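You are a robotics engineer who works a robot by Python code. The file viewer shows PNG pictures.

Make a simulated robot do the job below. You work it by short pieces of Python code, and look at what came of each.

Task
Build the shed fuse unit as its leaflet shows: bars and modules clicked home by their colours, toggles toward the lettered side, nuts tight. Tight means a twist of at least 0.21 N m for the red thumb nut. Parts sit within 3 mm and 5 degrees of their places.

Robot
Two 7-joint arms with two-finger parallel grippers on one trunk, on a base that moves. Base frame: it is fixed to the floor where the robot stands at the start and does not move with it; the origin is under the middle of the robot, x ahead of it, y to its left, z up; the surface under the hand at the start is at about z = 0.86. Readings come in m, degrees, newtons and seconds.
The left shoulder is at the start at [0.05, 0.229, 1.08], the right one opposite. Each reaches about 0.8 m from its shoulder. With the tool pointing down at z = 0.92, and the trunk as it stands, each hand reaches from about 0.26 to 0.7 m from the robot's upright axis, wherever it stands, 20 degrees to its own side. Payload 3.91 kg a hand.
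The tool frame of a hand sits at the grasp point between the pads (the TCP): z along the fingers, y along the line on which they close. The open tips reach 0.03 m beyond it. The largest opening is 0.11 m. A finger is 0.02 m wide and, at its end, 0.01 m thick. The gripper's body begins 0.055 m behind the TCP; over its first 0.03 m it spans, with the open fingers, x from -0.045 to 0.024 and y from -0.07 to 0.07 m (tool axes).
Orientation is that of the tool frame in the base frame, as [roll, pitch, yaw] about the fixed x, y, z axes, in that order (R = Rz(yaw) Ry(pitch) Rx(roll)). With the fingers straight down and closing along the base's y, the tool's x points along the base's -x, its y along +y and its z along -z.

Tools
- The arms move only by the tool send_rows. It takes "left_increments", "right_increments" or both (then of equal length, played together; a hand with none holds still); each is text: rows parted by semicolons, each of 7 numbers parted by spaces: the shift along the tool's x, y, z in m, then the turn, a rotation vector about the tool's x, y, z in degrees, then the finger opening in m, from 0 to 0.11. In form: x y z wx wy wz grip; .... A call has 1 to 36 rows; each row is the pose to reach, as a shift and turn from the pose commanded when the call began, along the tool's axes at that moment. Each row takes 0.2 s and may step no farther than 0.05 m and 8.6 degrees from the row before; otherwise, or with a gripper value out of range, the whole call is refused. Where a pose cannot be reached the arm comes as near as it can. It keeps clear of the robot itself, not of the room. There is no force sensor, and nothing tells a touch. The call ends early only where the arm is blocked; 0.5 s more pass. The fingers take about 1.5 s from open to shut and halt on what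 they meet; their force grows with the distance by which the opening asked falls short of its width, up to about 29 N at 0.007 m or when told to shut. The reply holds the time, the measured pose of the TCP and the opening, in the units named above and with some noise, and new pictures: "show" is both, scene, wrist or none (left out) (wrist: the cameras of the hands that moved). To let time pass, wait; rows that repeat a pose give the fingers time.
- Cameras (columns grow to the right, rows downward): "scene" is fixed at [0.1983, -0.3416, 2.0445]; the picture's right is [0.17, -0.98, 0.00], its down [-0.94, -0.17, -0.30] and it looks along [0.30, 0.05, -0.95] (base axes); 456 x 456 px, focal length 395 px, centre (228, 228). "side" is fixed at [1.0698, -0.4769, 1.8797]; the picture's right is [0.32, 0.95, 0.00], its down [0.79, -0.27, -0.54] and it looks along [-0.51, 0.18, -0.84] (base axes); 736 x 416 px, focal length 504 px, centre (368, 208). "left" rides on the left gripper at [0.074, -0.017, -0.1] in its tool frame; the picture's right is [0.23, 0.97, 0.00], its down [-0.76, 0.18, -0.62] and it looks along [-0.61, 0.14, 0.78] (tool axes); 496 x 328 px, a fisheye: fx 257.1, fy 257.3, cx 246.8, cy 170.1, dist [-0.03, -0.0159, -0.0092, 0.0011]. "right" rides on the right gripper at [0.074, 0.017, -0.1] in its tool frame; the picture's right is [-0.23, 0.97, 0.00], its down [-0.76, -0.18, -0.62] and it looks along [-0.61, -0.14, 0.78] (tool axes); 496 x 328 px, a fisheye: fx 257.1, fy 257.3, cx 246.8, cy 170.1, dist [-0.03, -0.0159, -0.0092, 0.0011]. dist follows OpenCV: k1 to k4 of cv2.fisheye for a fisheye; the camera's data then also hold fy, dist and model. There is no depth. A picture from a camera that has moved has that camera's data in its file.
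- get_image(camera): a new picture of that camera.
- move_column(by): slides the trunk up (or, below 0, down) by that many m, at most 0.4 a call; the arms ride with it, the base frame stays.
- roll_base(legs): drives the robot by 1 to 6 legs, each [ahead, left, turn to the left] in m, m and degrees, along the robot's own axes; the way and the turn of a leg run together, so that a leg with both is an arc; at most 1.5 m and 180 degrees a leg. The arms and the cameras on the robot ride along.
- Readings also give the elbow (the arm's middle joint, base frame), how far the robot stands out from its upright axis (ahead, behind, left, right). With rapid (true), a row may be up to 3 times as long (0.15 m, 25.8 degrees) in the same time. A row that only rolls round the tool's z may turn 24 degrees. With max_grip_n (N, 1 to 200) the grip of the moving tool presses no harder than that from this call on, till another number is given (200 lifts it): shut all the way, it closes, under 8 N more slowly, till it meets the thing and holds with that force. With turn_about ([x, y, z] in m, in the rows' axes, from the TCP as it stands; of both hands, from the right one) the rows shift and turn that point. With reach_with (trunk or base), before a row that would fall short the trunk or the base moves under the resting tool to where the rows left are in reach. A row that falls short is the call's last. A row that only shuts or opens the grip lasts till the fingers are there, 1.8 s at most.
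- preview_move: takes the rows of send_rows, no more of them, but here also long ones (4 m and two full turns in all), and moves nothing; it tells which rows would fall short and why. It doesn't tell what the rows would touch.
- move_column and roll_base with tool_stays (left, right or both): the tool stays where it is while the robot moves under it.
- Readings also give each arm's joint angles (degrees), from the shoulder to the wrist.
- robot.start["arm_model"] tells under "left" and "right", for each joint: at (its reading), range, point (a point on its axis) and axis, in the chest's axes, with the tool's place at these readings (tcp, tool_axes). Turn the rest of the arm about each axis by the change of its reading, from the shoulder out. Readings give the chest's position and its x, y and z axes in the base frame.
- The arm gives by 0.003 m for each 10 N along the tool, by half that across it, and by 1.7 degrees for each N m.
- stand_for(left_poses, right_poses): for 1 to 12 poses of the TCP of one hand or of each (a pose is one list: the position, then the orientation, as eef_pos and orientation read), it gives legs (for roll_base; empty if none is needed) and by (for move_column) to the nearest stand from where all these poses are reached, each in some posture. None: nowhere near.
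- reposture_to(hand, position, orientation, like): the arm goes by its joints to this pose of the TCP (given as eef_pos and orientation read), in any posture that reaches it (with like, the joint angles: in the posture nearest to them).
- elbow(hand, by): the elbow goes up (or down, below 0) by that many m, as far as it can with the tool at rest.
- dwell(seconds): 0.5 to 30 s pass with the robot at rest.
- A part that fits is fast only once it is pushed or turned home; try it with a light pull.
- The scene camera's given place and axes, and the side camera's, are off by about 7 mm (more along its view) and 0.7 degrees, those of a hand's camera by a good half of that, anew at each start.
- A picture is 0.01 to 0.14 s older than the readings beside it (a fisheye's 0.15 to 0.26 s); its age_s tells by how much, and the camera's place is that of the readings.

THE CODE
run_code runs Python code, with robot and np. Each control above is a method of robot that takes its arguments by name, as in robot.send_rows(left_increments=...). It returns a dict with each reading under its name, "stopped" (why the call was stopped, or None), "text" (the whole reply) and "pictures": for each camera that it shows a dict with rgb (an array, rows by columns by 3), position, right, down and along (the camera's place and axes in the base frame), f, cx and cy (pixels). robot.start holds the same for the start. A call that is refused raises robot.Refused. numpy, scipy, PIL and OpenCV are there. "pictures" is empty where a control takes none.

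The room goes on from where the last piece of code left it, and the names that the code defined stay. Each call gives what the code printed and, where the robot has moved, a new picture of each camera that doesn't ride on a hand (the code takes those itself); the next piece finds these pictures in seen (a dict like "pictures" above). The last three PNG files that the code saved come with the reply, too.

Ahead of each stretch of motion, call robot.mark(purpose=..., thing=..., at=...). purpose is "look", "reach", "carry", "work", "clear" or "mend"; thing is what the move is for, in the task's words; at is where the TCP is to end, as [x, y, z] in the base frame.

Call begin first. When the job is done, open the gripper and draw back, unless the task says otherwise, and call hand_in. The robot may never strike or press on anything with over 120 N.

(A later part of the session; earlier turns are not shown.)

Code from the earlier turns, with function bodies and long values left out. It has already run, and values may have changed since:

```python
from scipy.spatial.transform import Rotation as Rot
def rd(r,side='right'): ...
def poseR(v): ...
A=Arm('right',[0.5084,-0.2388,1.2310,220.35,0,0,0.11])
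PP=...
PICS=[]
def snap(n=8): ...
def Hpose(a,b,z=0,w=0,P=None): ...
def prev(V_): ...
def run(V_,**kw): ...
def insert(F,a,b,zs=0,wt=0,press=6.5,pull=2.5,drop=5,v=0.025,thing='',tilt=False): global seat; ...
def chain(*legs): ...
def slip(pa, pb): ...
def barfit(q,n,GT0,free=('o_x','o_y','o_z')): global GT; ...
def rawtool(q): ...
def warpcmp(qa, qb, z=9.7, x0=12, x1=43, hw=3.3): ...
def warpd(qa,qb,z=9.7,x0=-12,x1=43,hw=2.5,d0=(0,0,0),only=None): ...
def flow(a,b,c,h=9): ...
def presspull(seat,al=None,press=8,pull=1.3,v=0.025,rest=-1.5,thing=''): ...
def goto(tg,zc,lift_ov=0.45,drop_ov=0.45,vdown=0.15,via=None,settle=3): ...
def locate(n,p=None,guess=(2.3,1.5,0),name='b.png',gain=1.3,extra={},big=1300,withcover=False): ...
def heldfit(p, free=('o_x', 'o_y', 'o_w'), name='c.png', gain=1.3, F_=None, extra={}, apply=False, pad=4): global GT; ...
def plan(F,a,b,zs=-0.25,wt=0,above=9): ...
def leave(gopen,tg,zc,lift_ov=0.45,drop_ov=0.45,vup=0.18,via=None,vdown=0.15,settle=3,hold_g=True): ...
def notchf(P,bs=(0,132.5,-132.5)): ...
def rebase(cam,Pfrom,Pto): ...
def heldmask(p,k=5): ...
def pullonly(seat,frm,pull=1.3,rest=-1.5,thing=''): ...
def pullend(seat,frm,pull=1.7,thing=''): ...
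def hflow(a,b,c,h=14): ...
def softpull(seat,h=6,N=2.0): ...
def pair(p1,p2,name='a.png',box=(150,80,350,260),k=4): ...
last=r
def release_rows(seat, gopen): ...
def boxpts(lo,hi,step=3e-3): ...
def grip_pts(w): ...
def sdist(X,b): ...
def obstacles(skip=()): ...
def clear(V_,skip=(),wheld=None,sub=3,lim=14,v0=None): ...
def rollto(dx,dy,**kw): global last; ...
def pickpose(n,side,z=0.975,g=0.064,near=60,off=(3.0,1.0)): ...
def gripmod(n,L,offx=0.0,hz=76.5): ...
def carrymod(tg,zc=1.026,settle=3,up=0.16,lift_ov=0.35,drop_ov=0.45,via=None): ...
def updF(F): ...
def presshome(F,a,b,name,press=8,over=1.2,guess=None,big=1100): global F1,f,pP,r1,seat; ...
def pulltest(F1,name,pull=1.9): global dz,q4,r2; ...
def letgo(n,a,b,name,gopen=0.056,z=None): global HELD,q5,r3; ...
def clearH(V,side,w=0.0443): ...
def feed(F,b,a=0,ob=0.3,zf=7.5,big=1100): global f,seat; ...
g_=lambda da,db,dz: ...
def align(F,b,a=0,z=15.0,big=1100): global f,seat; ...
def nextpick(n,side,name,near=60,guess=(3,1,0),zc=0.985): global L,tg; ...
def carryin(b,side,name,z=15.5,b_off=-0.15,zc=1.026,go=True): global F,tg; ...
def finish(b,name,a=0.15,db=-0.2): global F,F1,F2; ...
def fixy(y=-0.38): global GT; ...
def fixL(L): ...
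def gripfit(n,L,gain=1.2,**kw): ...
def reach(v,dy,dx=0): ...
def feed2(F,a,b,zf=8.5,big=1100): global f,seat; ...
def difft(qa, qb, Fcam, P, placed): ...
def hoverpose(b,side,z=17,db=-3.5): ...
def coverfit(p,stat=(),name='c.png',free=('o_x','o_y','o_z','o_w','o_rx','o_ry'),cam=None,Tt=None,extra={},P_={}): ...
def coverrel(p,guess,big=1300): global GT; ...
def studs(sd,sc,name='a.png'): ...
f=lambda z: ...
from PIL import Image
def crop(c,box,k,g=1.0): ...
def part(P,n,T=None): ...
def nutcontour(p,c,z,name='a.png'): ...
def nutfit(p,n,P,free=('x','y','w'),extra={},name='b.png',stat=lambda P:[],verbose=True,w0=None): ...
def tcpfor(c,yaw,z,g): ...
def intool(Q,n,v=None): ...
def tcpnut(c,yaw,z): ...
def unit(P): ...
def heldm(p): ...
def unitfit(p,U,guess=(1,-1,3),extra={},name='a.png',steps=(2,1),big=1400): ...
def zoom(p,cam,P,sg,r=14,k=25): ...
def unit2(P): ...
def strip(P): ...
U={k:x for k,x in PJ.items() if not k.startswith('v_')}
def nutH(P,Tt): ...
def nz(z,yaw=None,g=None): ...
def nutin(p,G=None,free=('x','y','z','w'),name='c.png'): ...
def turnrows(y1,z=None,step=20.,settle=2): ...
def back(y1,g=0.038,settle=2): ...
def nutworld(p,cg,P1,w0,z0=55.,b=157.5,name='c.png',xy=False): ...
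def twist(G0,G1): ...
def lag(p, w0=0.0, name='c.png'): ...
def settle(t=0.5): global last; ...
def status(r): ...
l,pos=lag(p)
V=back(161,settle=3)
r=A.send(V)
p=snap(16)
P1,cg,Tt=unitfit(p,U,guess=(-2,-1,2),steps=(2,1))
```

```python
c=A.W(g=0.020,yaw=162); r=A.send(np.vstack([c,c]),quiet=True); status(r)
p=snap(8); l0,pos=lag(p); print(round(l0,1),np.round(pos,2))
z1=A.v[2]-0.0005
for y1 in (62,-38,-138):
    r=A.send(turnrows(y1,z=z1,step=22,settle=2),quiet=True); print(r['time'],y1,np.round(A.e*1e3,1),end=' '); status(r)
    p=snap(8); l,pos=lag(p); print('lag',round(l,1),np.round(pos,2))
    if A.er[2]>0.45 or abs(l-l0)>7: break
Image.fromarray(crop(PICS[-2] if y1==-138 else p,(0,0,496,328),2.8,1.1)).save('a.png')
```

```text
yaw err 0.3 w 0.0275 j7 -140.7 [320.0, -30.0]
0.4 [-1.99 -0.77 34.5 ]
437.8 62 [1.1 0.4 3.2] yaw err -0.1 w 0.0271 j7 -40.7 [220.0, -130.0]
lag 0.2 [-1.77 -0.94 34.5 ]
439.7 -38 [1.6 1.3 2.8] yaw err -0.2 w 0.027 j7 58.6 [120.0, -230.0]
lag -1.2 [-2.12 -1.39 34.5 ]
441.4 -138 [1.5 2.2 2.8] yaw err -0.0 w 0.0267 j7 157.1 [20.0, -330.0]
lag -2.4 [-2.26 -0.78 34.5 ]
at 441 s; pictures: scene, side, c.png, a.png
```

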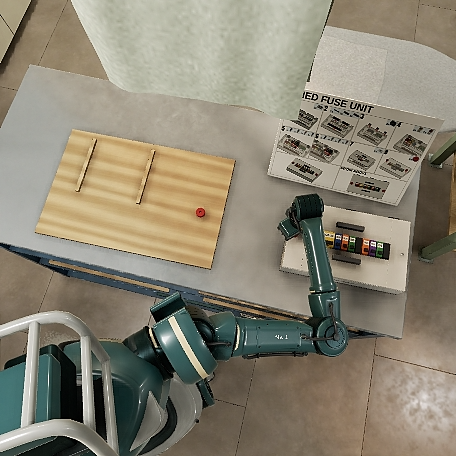

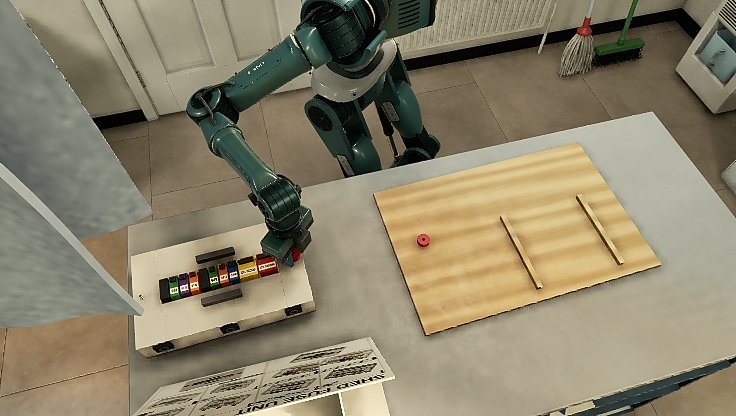

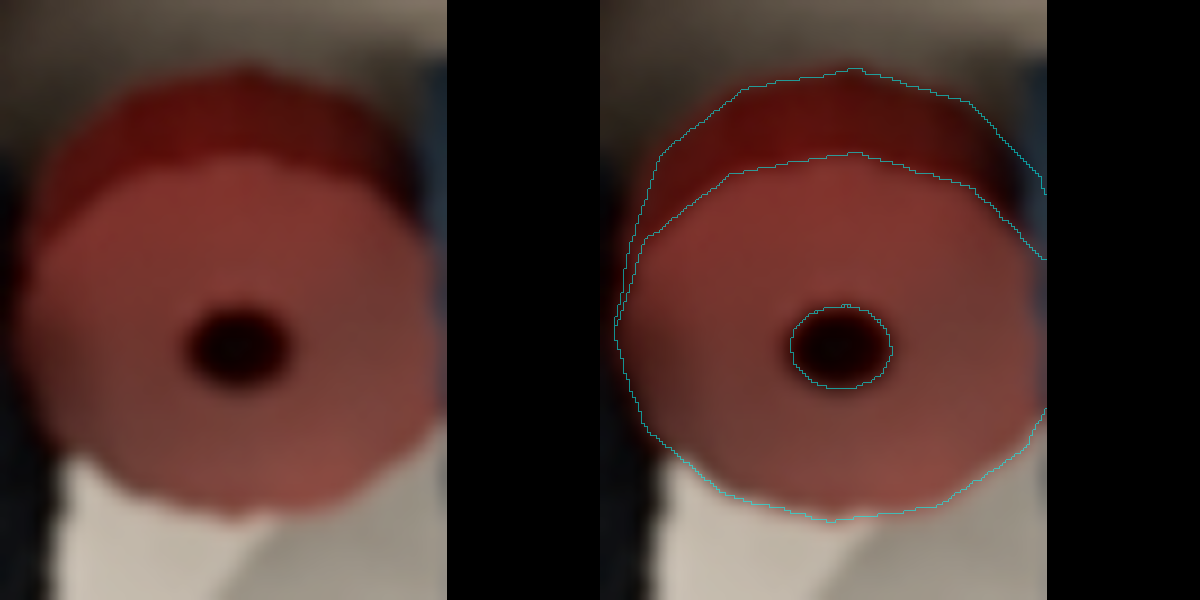

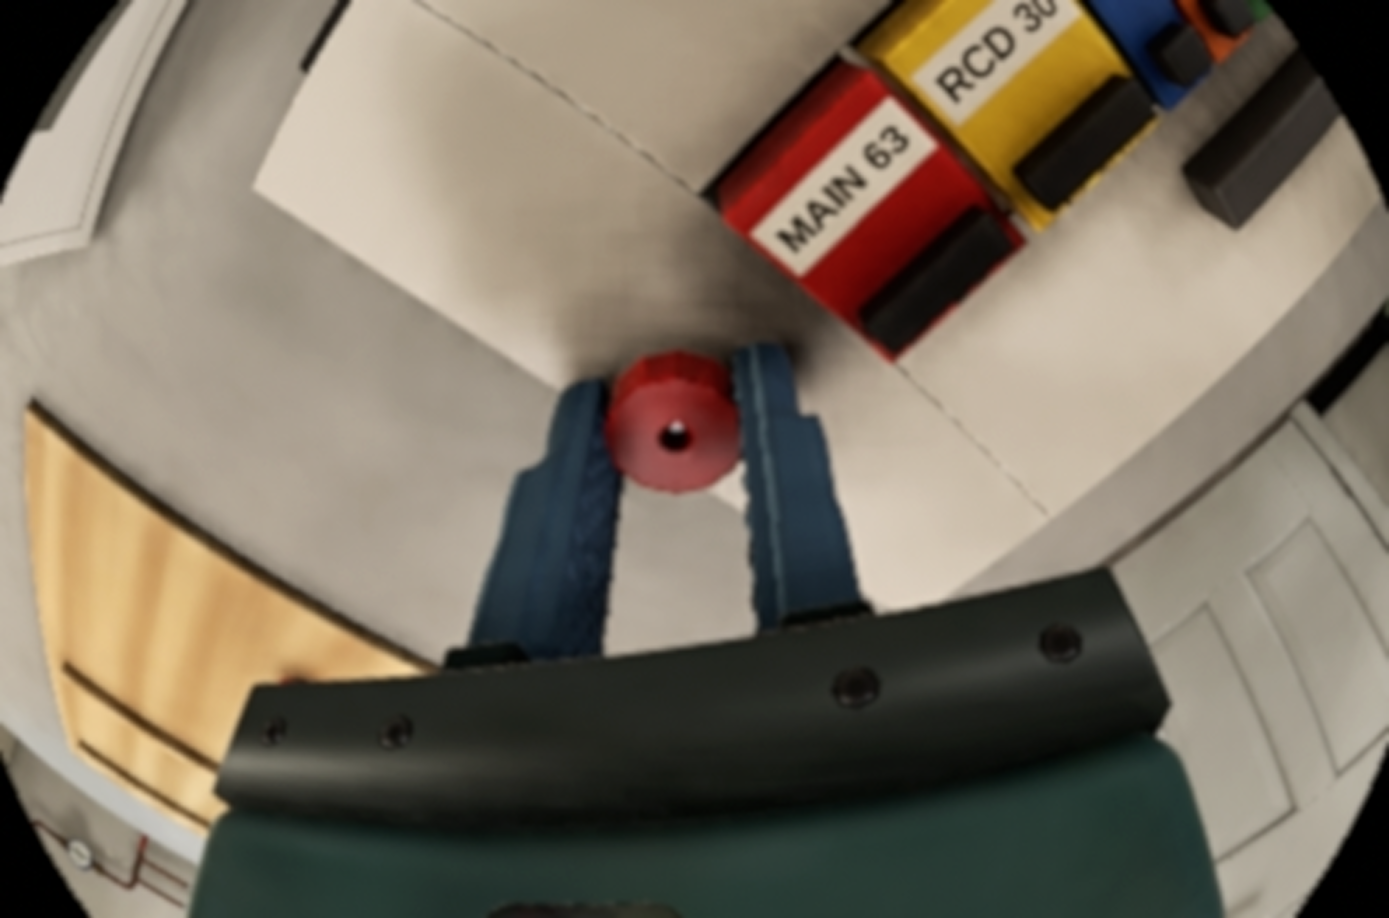

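```python
V=back(161,settle=3)
r=A.send(V); status(r); p=snap(16)
P1,cg,Tt=unitfit(p,U,guess=(-2,-1,2),steps=(2,1))
H4,Qn=nutworld(p,cg,P1,11,z0=53)
pb=[q for q in PICS if abs(q['cmd'][3]-160)<1.5 and q['cmd'][6]>0.03]
def nutz(q,cg,P1,w0,ab=(-0.3,157.9)):
    T=Hpose(ab[0],ab[1],54,0,P1); P=dict(PP,nutL_x=T[1][0]*1e3,nutL_y=T[1][1]*1e3,nutL_z=T[1][2]*1e3-PP['bz'])
    pc=dict(q,**{k:cg[k] for k in('position','right','down','along')})
    Q=nutfit(pc,'nutL',P,free=('z','w'),w0=w0,name='c.png',verbose=False); return Q['nutL_z']+PP['bz']-P1['hz'],Q['nutL_w']
for q in pb:
    P2,cg2,_=unitfit(q,U,guess=(-2,-1,2),steps=(2,1),extra={'c_a':.3,'c_b':.3,'c_z':.4,'c_w':.1}); print('   nut z, w',np.round(nutz(q,cg2,P2,9),2))
```

```text
t 445.4 cmd [  0.5505  -0.4715   0.9486 161.       0.       0.       0.038 ] err mm [1.5 1.7 3. ] deg [-0.19  0.06  0.2 ] w 0.038 
   q [99.5, 124.7, -104.1, 105.2, -97.0, 85.6, -139.5] elb [0.2709, -0.5614, 1.1692] chest z 1.2
yaw err 0.2 w 0.038 j7 -139.5 [310.0, -30.0]
it 8 last 0.2 rms [0.0177] v_h_0=0.76(0.06) v_h_1=0.64(0.08) v_h_2=0.43(0.05) v_h_3=0.36(0.03) v_h_4=-0.19(0.02) v_h_5=-0.98(0.01)
tool - cmd mm [-1.65 -0.79  1.59] deg [-0.45  0.72  0.65]
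it 5 last 0.03 rms [0.0169] nutL_x=549.78(0.19) nutL_y=-473.69(0.13) nutL_z=52.35(0.31) nutL_w=11.57(1.51)
nut in housing [ -0.43 157.96  52.35] flats at 11.6 hand flats 11.0
it 8 last 0.13 rms [0.0172] v_h_0=0.81(0.08) v_h_1=1.48(0.08) v_h_2=0.88(0.07) v_h_3=0.52(0.03) v_h_4=-0.20(0.02) v_h_5=-0.70(0.02) c_a=0.71(0.05) c_b=-0.16(0.11) c_z=50.29(0.10) c_w=0.15(0.03)
tool - cmd mm [-1.12 -1.14  1.52] deg [-0.2   0.77  0.42]
   nut z, w [54.92  7.41]
it 8 last 0.2 rms [0.0168] v_h_0=-0.27(0.08) v_h_1=0.10(0.09) v_h_2=0.92(0.06) v_h_3=0.28(0.03) v_h_4=0.10(0.02) v_h_5=-0.71(0.02) c_a=0.77(0.05) c_b=-0.01(0.11) c_z=50.38(0.09) c_w=0.20(0.03)
tool - cmd mm [-1.86 -1.13  0.96] deg [-0.15  0.44  0.61]
   nut z, w [53.95  7.05]
it 8 last 0.39 rms [0.0171] v_h_0=-0.49(0.06) v_h_1=0.36(0.07) v_h_2=1.10(0.06) v_h_3=0.12(0.03) v_h_4=0.21(0.02) v_h_5=-0.42(0.02) c_a=0.75(0.05) c_b=0.06(0.10) c_z=50.20(0.09) c_w=0.10(0.02)
tool - cmd mm [-1.35 -1.42  1.2 ] deg [-0.01  0.16  0.46]
   nut z, w [53.39 12.87]
it 8 last 0.31 rms [0.0176] v_h_0=0.53(0.07) v_h_1=0.29(0.08) v_h_2=0.57(0.06) v_h_3=0.17(0.03) v_h_4=-0.12(0.02) v_h_5=-0.86(0.02) c_a=0.73(0.04) c_b=-0.04(0.11) c_z=50.16(0.09) c_w=0.13(0.02)
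tool - cmd mm [-1.57 -0.93  1.52] deg [-0.44  0.49  0.6 ]
   nut z, w [52.39 11.26]
at 445 s; pictures: scene, side, a.png, c.png
```

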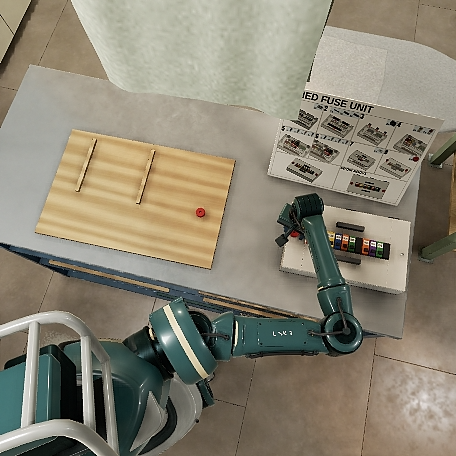

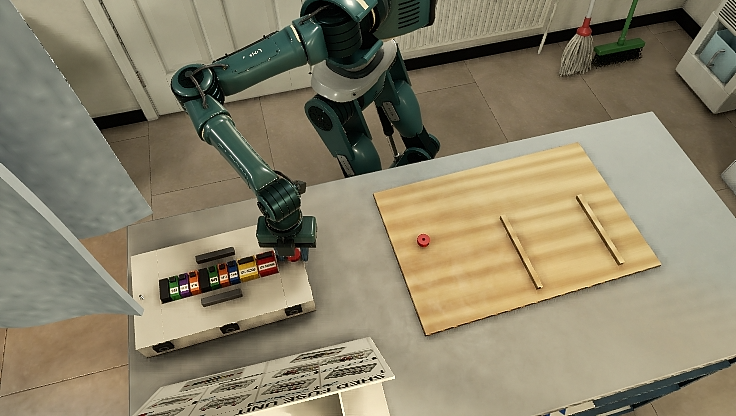

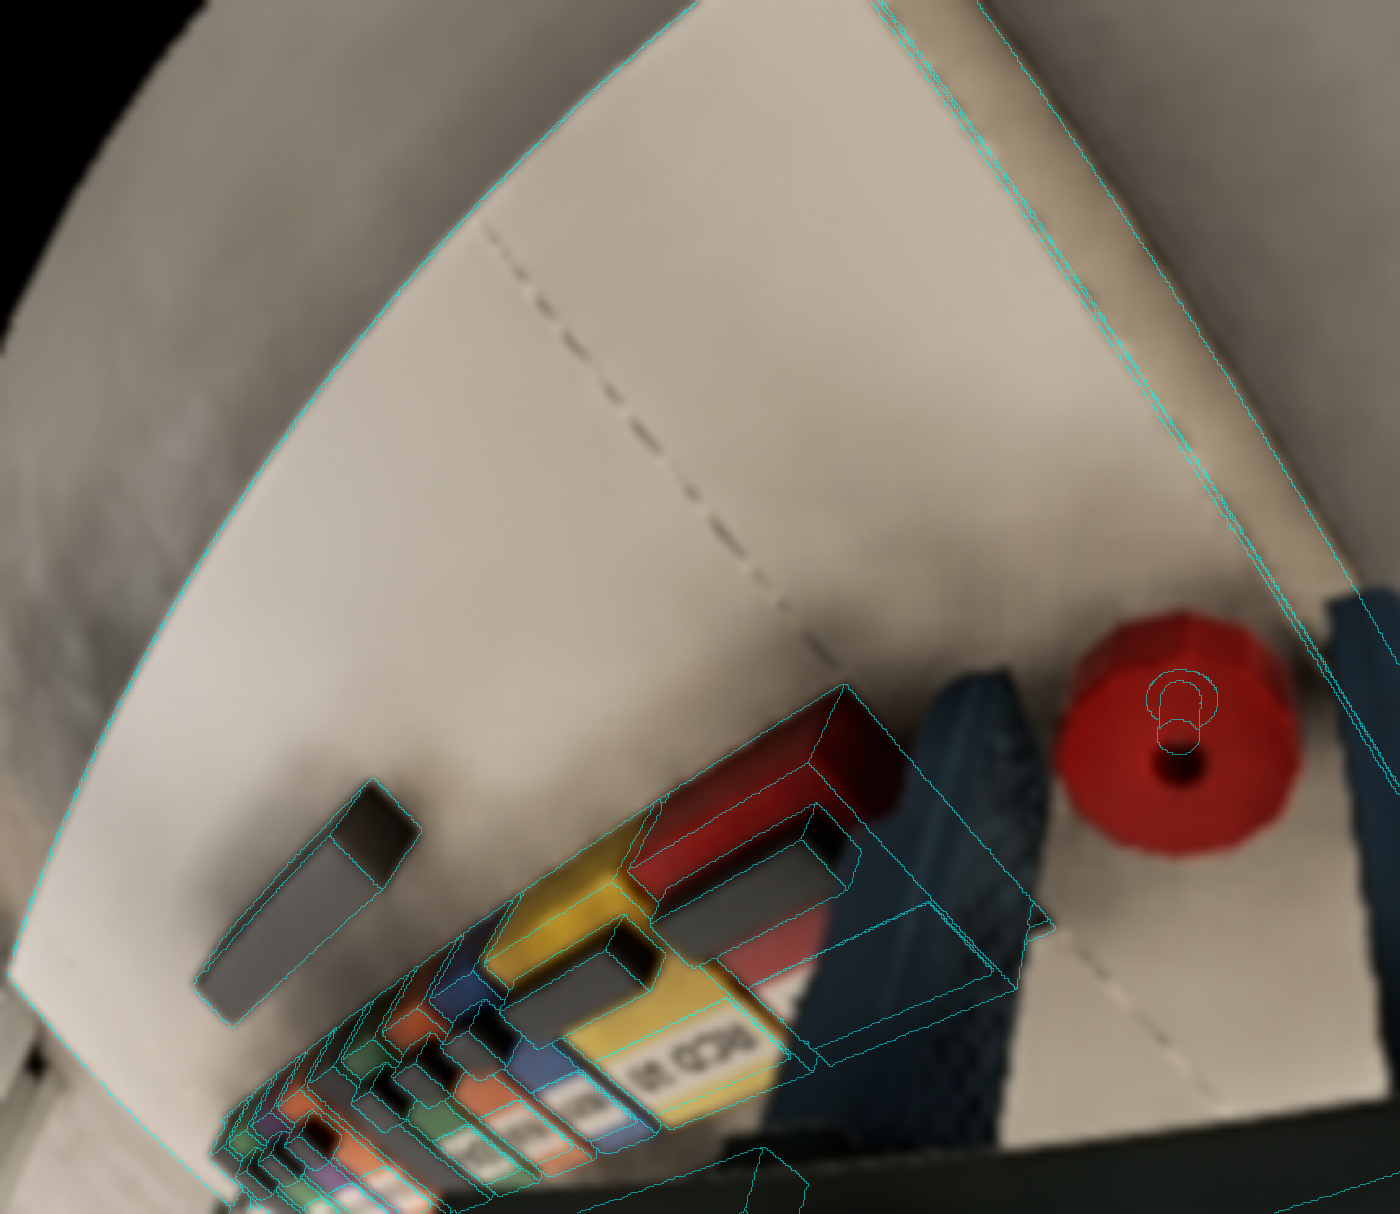

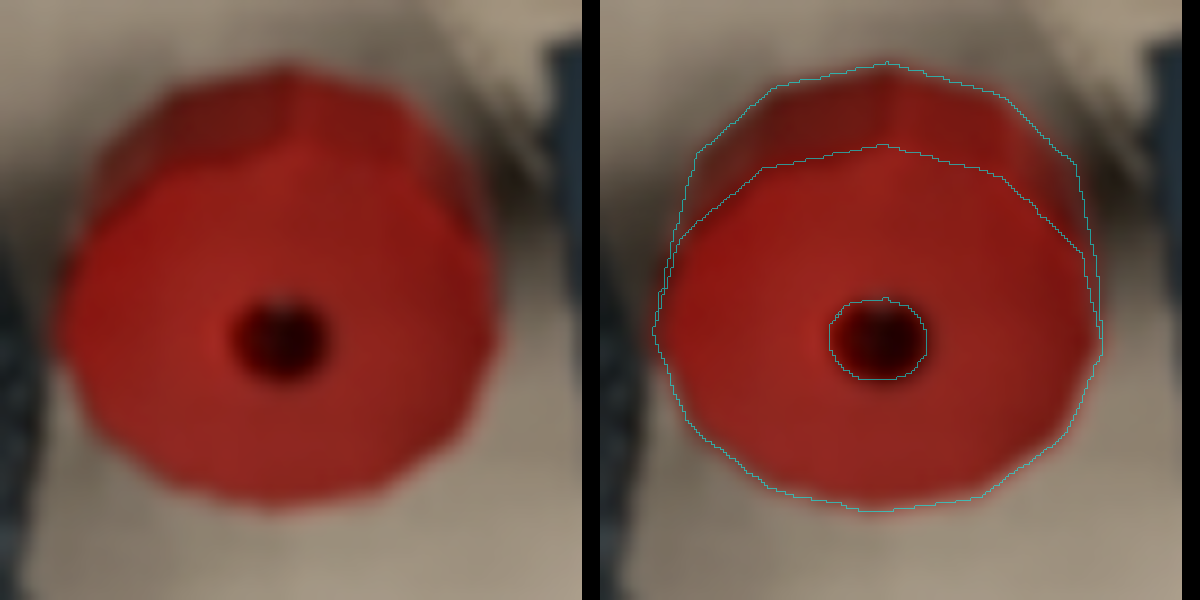

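```python
def stroke(y0,ys,dz=-0.0007,lim=0.45,gl=7):
    global p
    c=A.W(g=0.020,yaw=y0); r=A.send(np.vstack([c,c]),quiet=True); status(r)
    p=snap(8); l0,pos=lag(p); print(round(l0,1),np.round(pos,2))
    z1=A.v[2]+dz
    for y1 in ys:
        r=A.send(turnrows(y1,z=z1,step=22,settle=2),quiet=True); print(r['time'],y1,np.round(A.e*1e3,1),end=' '); status(r)
        p=snap(8); l,pos=lag(p); print('lag',round(l,1),np.round(pos,2))
        if A.er[2]>lim or abs(l-l0)>gl or r['stopped']: return True
    return False
print(stroke(161,(61,-39,-139)))
```

```text
yaw err 0.2 w 0.0281 j7 -139.5 [310.0, -30.0]
-1.0 [-1.89 -0.77 34.5 ]
448.3 61 [ 1.8 -0.6  3. ] yaw err 0.1 w 0.0281 j7 -39.8 [220.0, -130.0]
lag 0.0 [-1.68 -0.87 34.5 ]
450.1 -39 [2.2 1.8 2.1] yaw err -0.2 w 0.0281 j7 59.8 [120.0, -230.0]
lag -1.4 [-2.04 -1.27 34.5 ]
451.9 -139 [2.1 0.6 2.8] yaw err 0.4 w 0.0278 j7 157.7 [20.0, -330.0]
lag 3.9 [-1.81 -0.7  34.5 ]
False
at 452 s; pictures: scene, side, c.png
```

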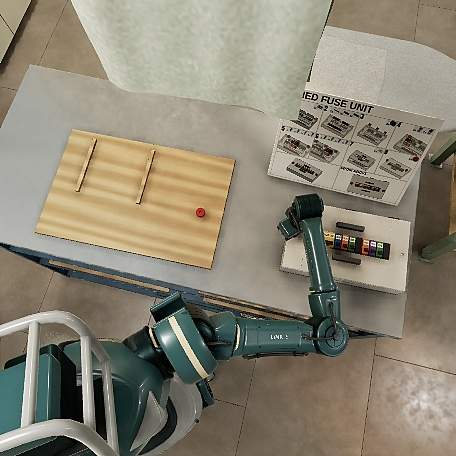

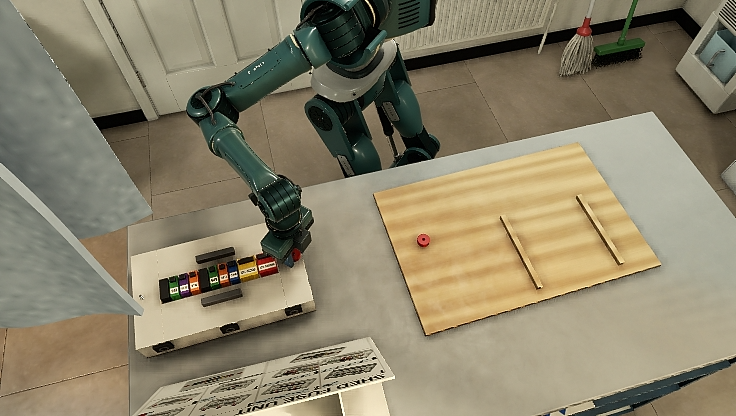

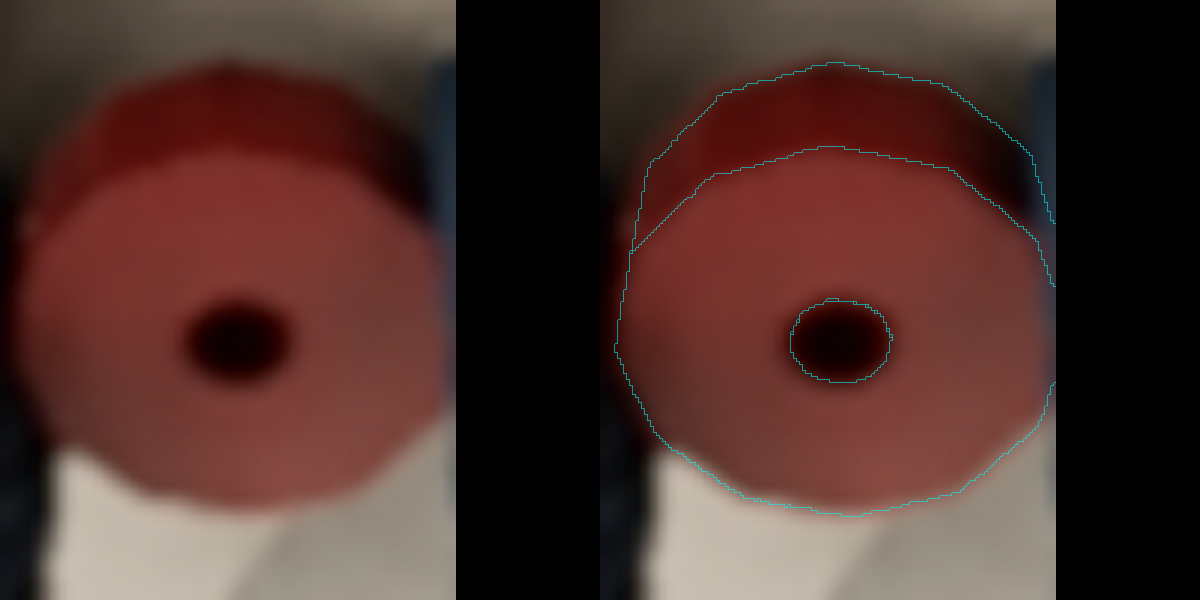

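```python
HELD='nutL'
P1,cg,Tt=unitfit(p,U,guess=(-3,-2.5,2),steps=(3,2,1))
V=np.vstack([A.W(dyaw=-3),A.W(dyaw=-6),A.W(dyaw=-9)]+[A.W(dyaw=-9)]*3)
r=A.send(V); status(r); p=snap(12); l,pos=lag(p); print('lag',round(l,1),np.round(pos,2))
P1,cg,Tt=unitfit(p,U,guess=(-3,-2.5,2),steps=(3,2,1))
```

```text
it 7 last 0.08 rms [0.0263] v_h_0=-2.16(0.04) v_h_1=0.82(0.04) v_h_2=-1.61(0.04) v_h_3=-0.42(0.02) v_h_4=0.94(0.02) v_h_5=-0.34(0.01)
tool - cmd mm [-2.66 -2.32  4.36] deg [ 0.66 -0.12  0.86]
nut in housing [ -0.01 159.23  53.77]
t 453.2 cmd [   0.5505   -0.4715    0.9479 -148.        0.        0.        0.02  ] err mm [1.8 0.2 2.8] deg [-0.02  0.22  0.3 ] w 0.028 
   q [120.0, 128.5, -110.5, 105.0, -106.6, 98.4, 166.7] elb [0.2628, -0.5508, 1.1018] chest z 1.1985
yaw err 0.3 w 0.028 j7 166.7 [10.0, -340.0]
lag 11.9 [-2.1  -0.65 34.5 ]
it 8 last 0.19 rms [0.0249] v_h_0=-1.98(0.06) v_h_1=0.91(0.04) v_h_2=-1.66(0.05) v_h_3=-0.23(0.02) v_h_4=0.93(0.02) v_h_5=-0.18(0.01)
tool - cmd mm [-2.95 -2.33  4.17] deg [ 0.65 -0.02  0.73]
nut in housing [ -0.23 158.83  53.58]
at 453 s; pictures: scene, side, c.png, a.png
```

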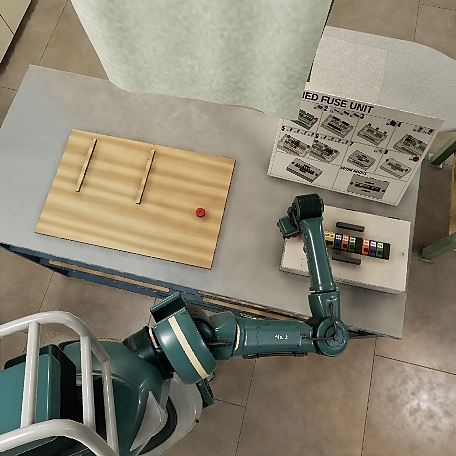

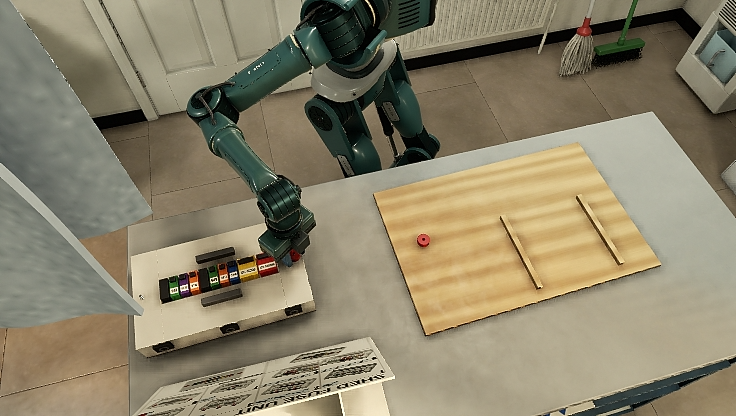

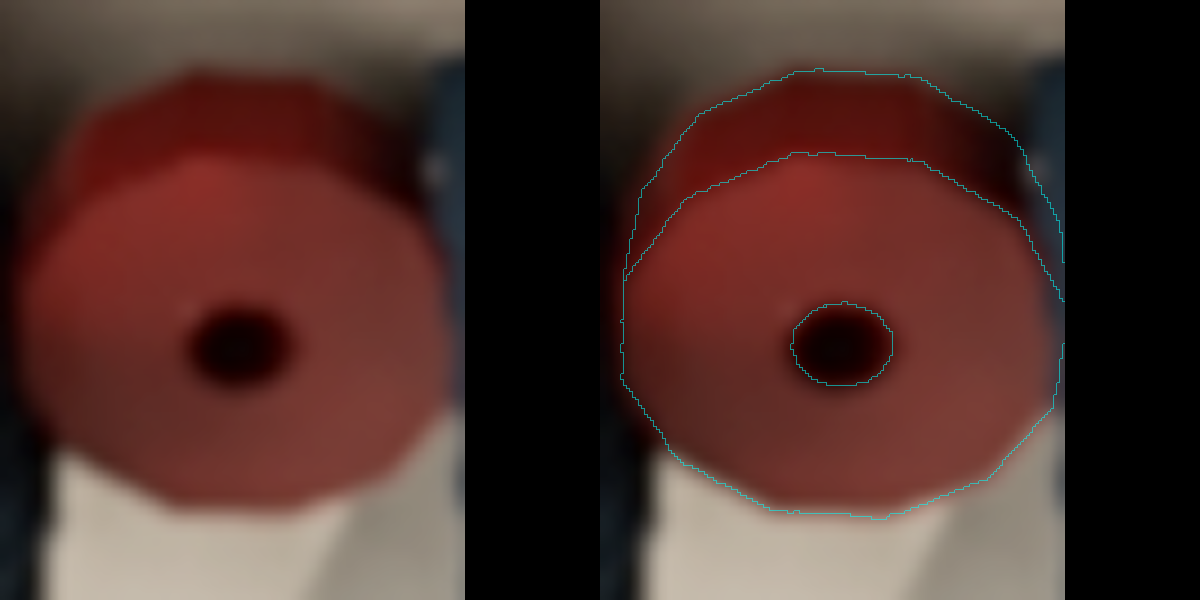

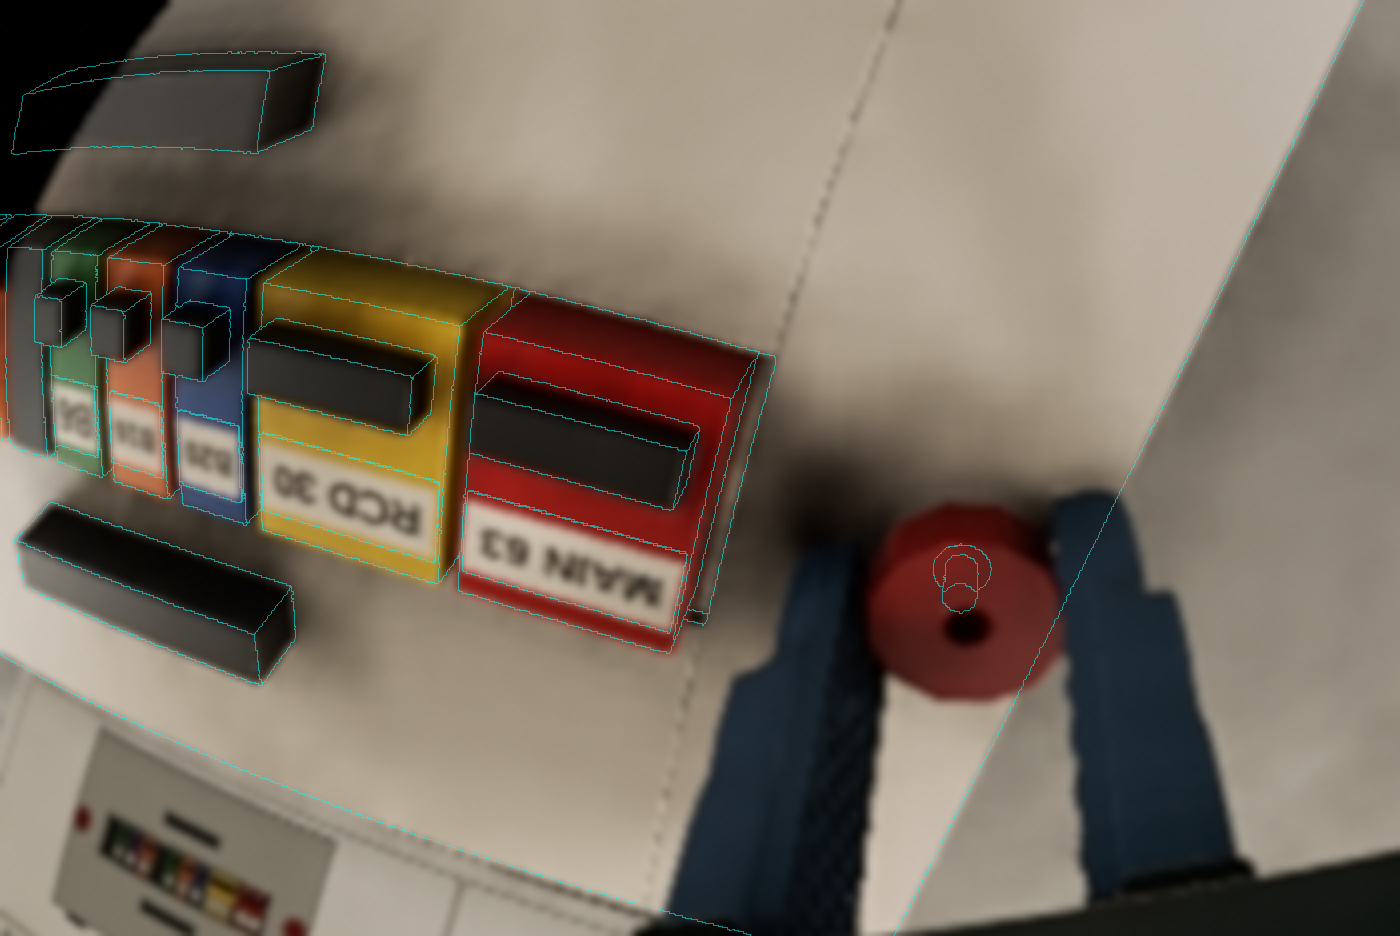

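```python
HELD=None
o=A.W(g=0.036); r=A.send(np.vstack([o,o,o])); status(r); p=snap(12)
P1,cg,Tt=unitfit(p,U,guess=(-3,-2.5,2),steps=(3,2,1))
H5,Qn=nutworld(p,cg,P1,14,z0=52)
```

```text
t 454.4 cmd [   0.5505   -0.4715    0.9479 -148.        0.        0.        0.036 ] err mm [ 1.5 -0.   2.5] deg [-0.02  0.22  0.2 ] w 0.0363 
   q [120.0, 128.5, -110.4, 105.0, -106.6, 98.4, 166.7] elb [0.2628, -0.5508, 1.1018] chest z 1.1985
yaw err 0.2 w 0.0363 j7 166.7 [10.0, -340.0]
it 8 last 0.23 rms [0.0255] v_h_0=-2.46(0.06) v_h_1=0.56(0.05) v_h_2=-1.78(0.05) v_h_3=-0.31(0.02) v_h_4=0.96(0.02) v_h_5=-0.04(0.01)
tool - cmd mm [-3.02 -2.8   4.17] deg [ 0.78 -0.07  0.63]
it 9 last 0.05 rms [0.0202] nutL_x=548.96(0.26) nutL_y=-473.33(0.12) nutL_z=54.82(0.40) nutL_w=16.79(1.64)
nut in housing [ -1.26 158.29  54.82] flats at 16.8 hand flats 2.0
at 454 s; pictures: scene, side, a.png, c.png
```

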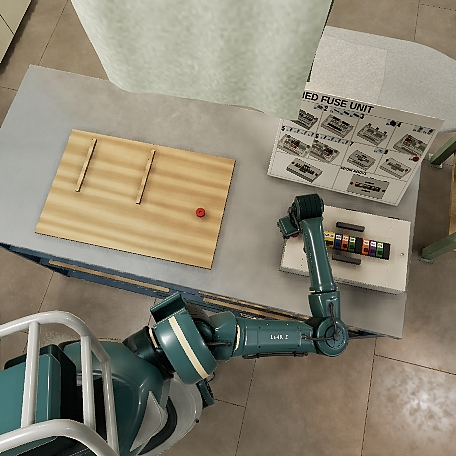

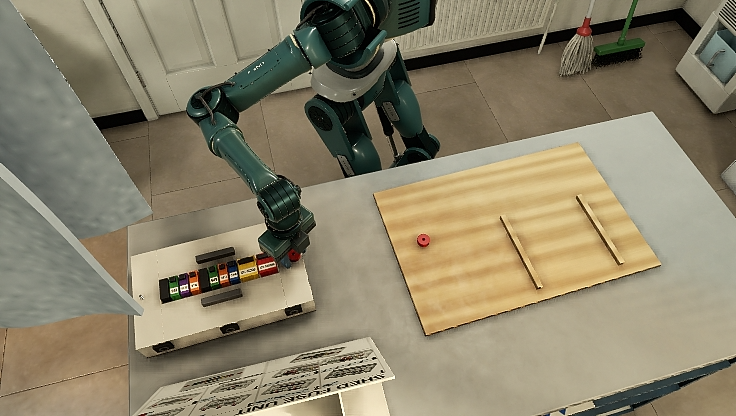

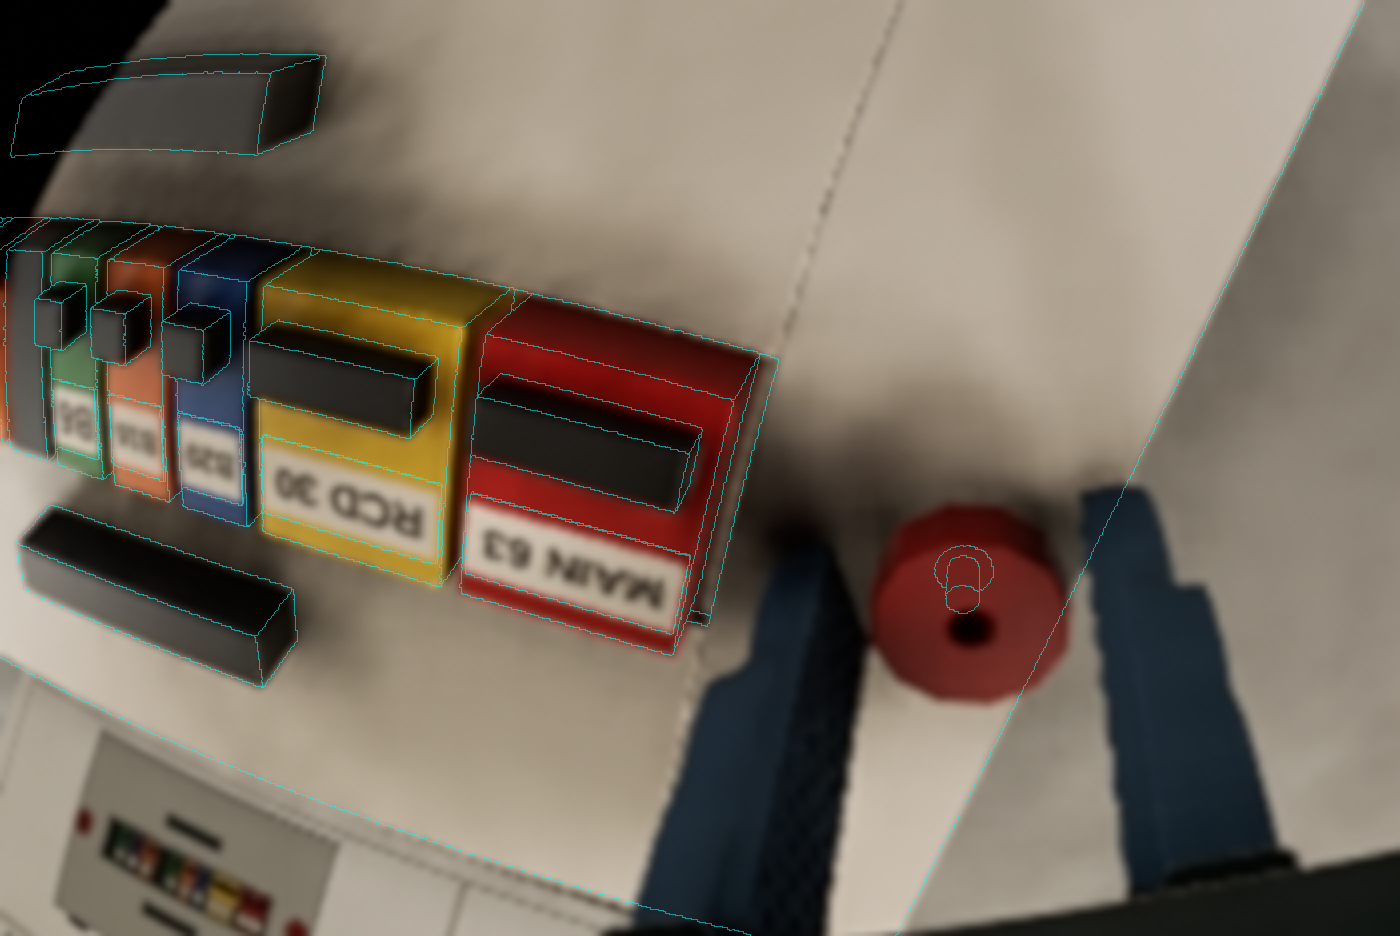

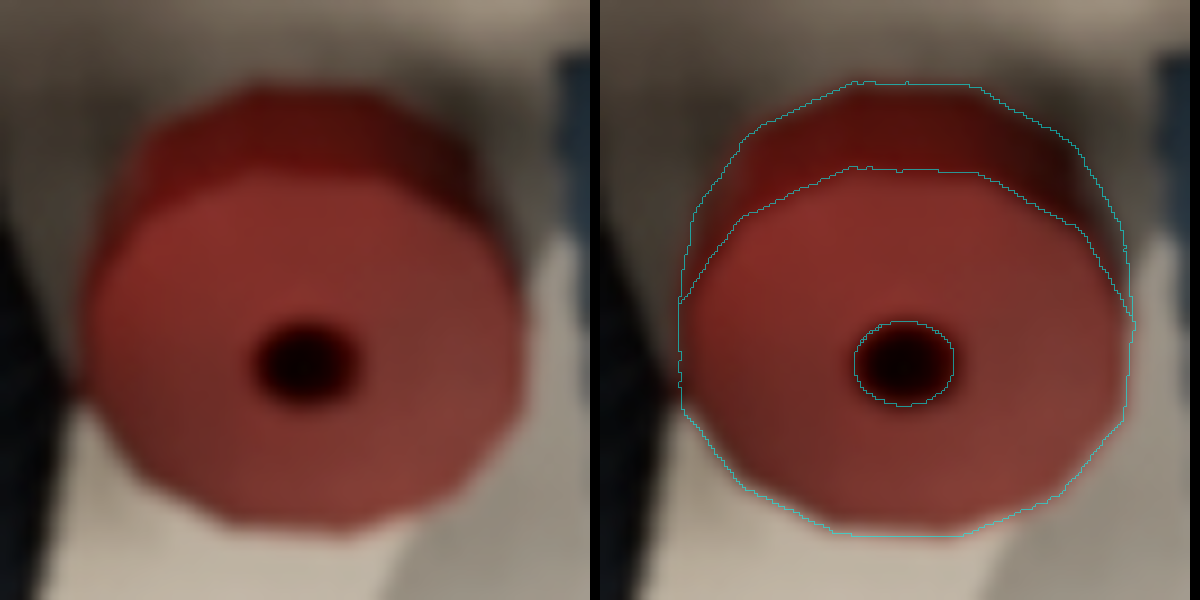

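```python
V=turnrows(-74.5,step=22,settle=0); c=V[-1].copy(); c[6]=0.012
r=A.send(np.vstack([V,c,c,c]),max_grip_n=200); status(r); p=snap(12); l,pos=lag(p); print('lag',round(l,1),np.round(pos,2)); pA=p
V=np.vstack([A.W(dyaw=-d) for d in(5,12,19,24,24,24,24)])
r=A.send(V); status(r); p=snap(12); l,pos=lag(p); print('lag',round(l,1),np.round(pos,2))
```

```text
t 456.7 cmd [  0.5505  -0.4715   0.9479 -74.5      0.       0.       0.012 ] err mm [1.1 0.1 2.9] deg [-0.34  0.11  0.4 ] w 0.0268 
   q [112.9, 127.0, -108.1, 105.3, -103.1, 94.4, 94.4] elb [0.2656, -0.5561, 1.1239] chest z 1.1968
yaw err 0.4 w 0.0268 j7 94.4 [80.0, -260.0]
lag -1.8 [-2.5 -0.8 34.5]
t 458.2 cmd [  0.5505  -0.4715   0.9479 -98.5      0.       0.       0.012 ] err mm [ 1.  -0.   2.8] deg [-0.08  0.11  0.8 ] w 0.0258 
   q [114.8, 127.5, -108.5, 105.3, -103.9, 95.6, 117.7] elb [0.2648, -0.5532, 1.1187] chest z 1.1963
yaw err 0.8 w 0.0258 j7 117.7 [60.0, -290.0]
lag 8.3 [-2.68 -0.92 34.5 ]
at 458 s; pictures: scene, side, c.png
```

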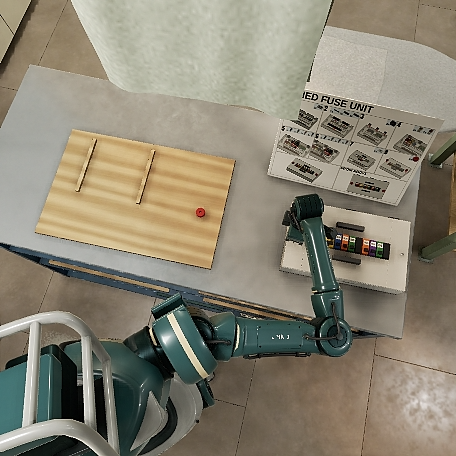

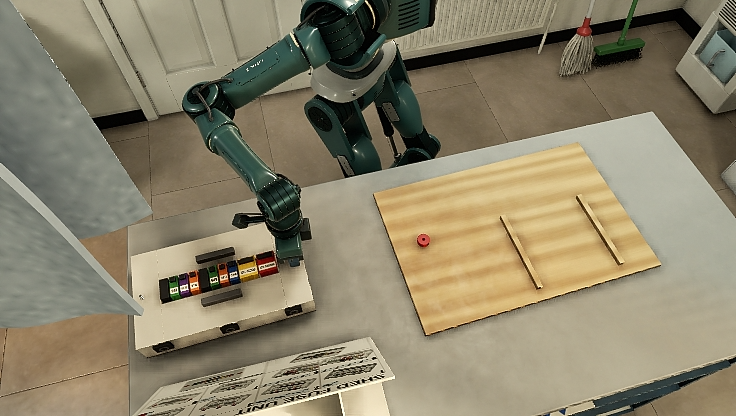

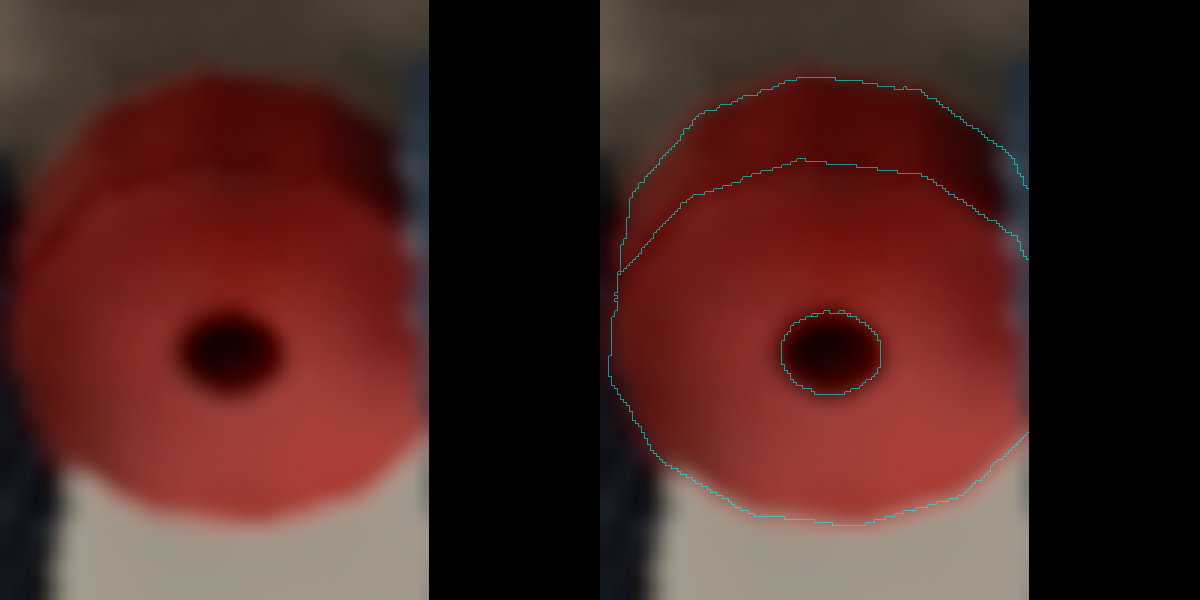

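```python
HELD='nutL'; P1,cg,Tt=unitfit(p,U,guess=(-1,-3.5,2),steps=(3,2,1,1)); HELD=None; pT=p
robot.mark(purpose='clear',thing='red thumb nut',at=[0.5505,-0.4715,0.99])
o=A.W(g=0.038); r=A.send(np.vstack([o,o,o])); status(r); p=snap(12)
P1,cg,Tt=unitfit(p,U,guess=(-1,-3.5,2),steps=(3,2,1,1))
H5,Qn=nutworld(p,cg,P1,0,z0=52)
```

```text
it 7 last 0.07 rms [0.0243] v_h_0=-2.66(0.05) v_h_1=0.18(0.04) v_h_2=-2.05(0.04) v_h_3=-0.17(0.02) v_h_4=1.21(0.02) v_h_5=-0.50(0.02)
it 2 last 0.08 rms [0.024] v_h_0=-2.62(0.05) v_h_1=0.16(0.04) v_h_2=-2.04(0.04) v_h_3=-0.16(0.02) v_h_4=1.21(0.01) v_h_5=-0.51(0.02)
tool - cmd mm [-1.46 -4.21  3.92] deg [0.38 0.52 1.16]
nut in housing [ -0.36 158.45  53.32]
t 459.2 cmd [  0.5505  -0.4715   0.9479 -98.5      0.       0.       0.038 ] err mm [ 1.  -0.1  2.9] deg [-0.07  0.21  0.1 ] w 0.0381 
   q [114.8, 127.5, -108.5, 105.3, -103.9, 95.7, 118.3] elb [0.2648, -0.5532, 1.1187] chest z 1.1963
yaw err 0.1 w 0.0381 j7 118.3 [60.0, -290.0]
it 8 last 0.1 rms [0.0257] v_h_0=-1.88(0.05) v_h_1=0.40(0.04) v_h_2=-2.01(0.04) v_h_3=-0.03(0.02) v_h_4=0.78(0.02) v_h_5=0.19(0.02)
it 8 last 0.12 rms [0.0258] v_h_0=-1.97(0.05) v_h_1=0.40(0.05) v_h_2=-2.02(0.04) v_h_3=-0.03(0.02) v_h_4=0.80(0.02) v_h_5=0.20(0.02)
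tool - cmd mm [-1.19 -4.37  3.85] deg [0.31 0.68 0.35]
it 10 last 0.26 rms [0.0183] nutL_x=550.09(0.13) nutL_y=-473.69(0.27) nutL_z=54.06(0.40) nutL_w=0.66(2.30)
nut in housing [ -0.12 157.97  54.06] flats at 0.7 hand flats 21.5
at 459 s; pictures: scene, side, a.png, c.png
```

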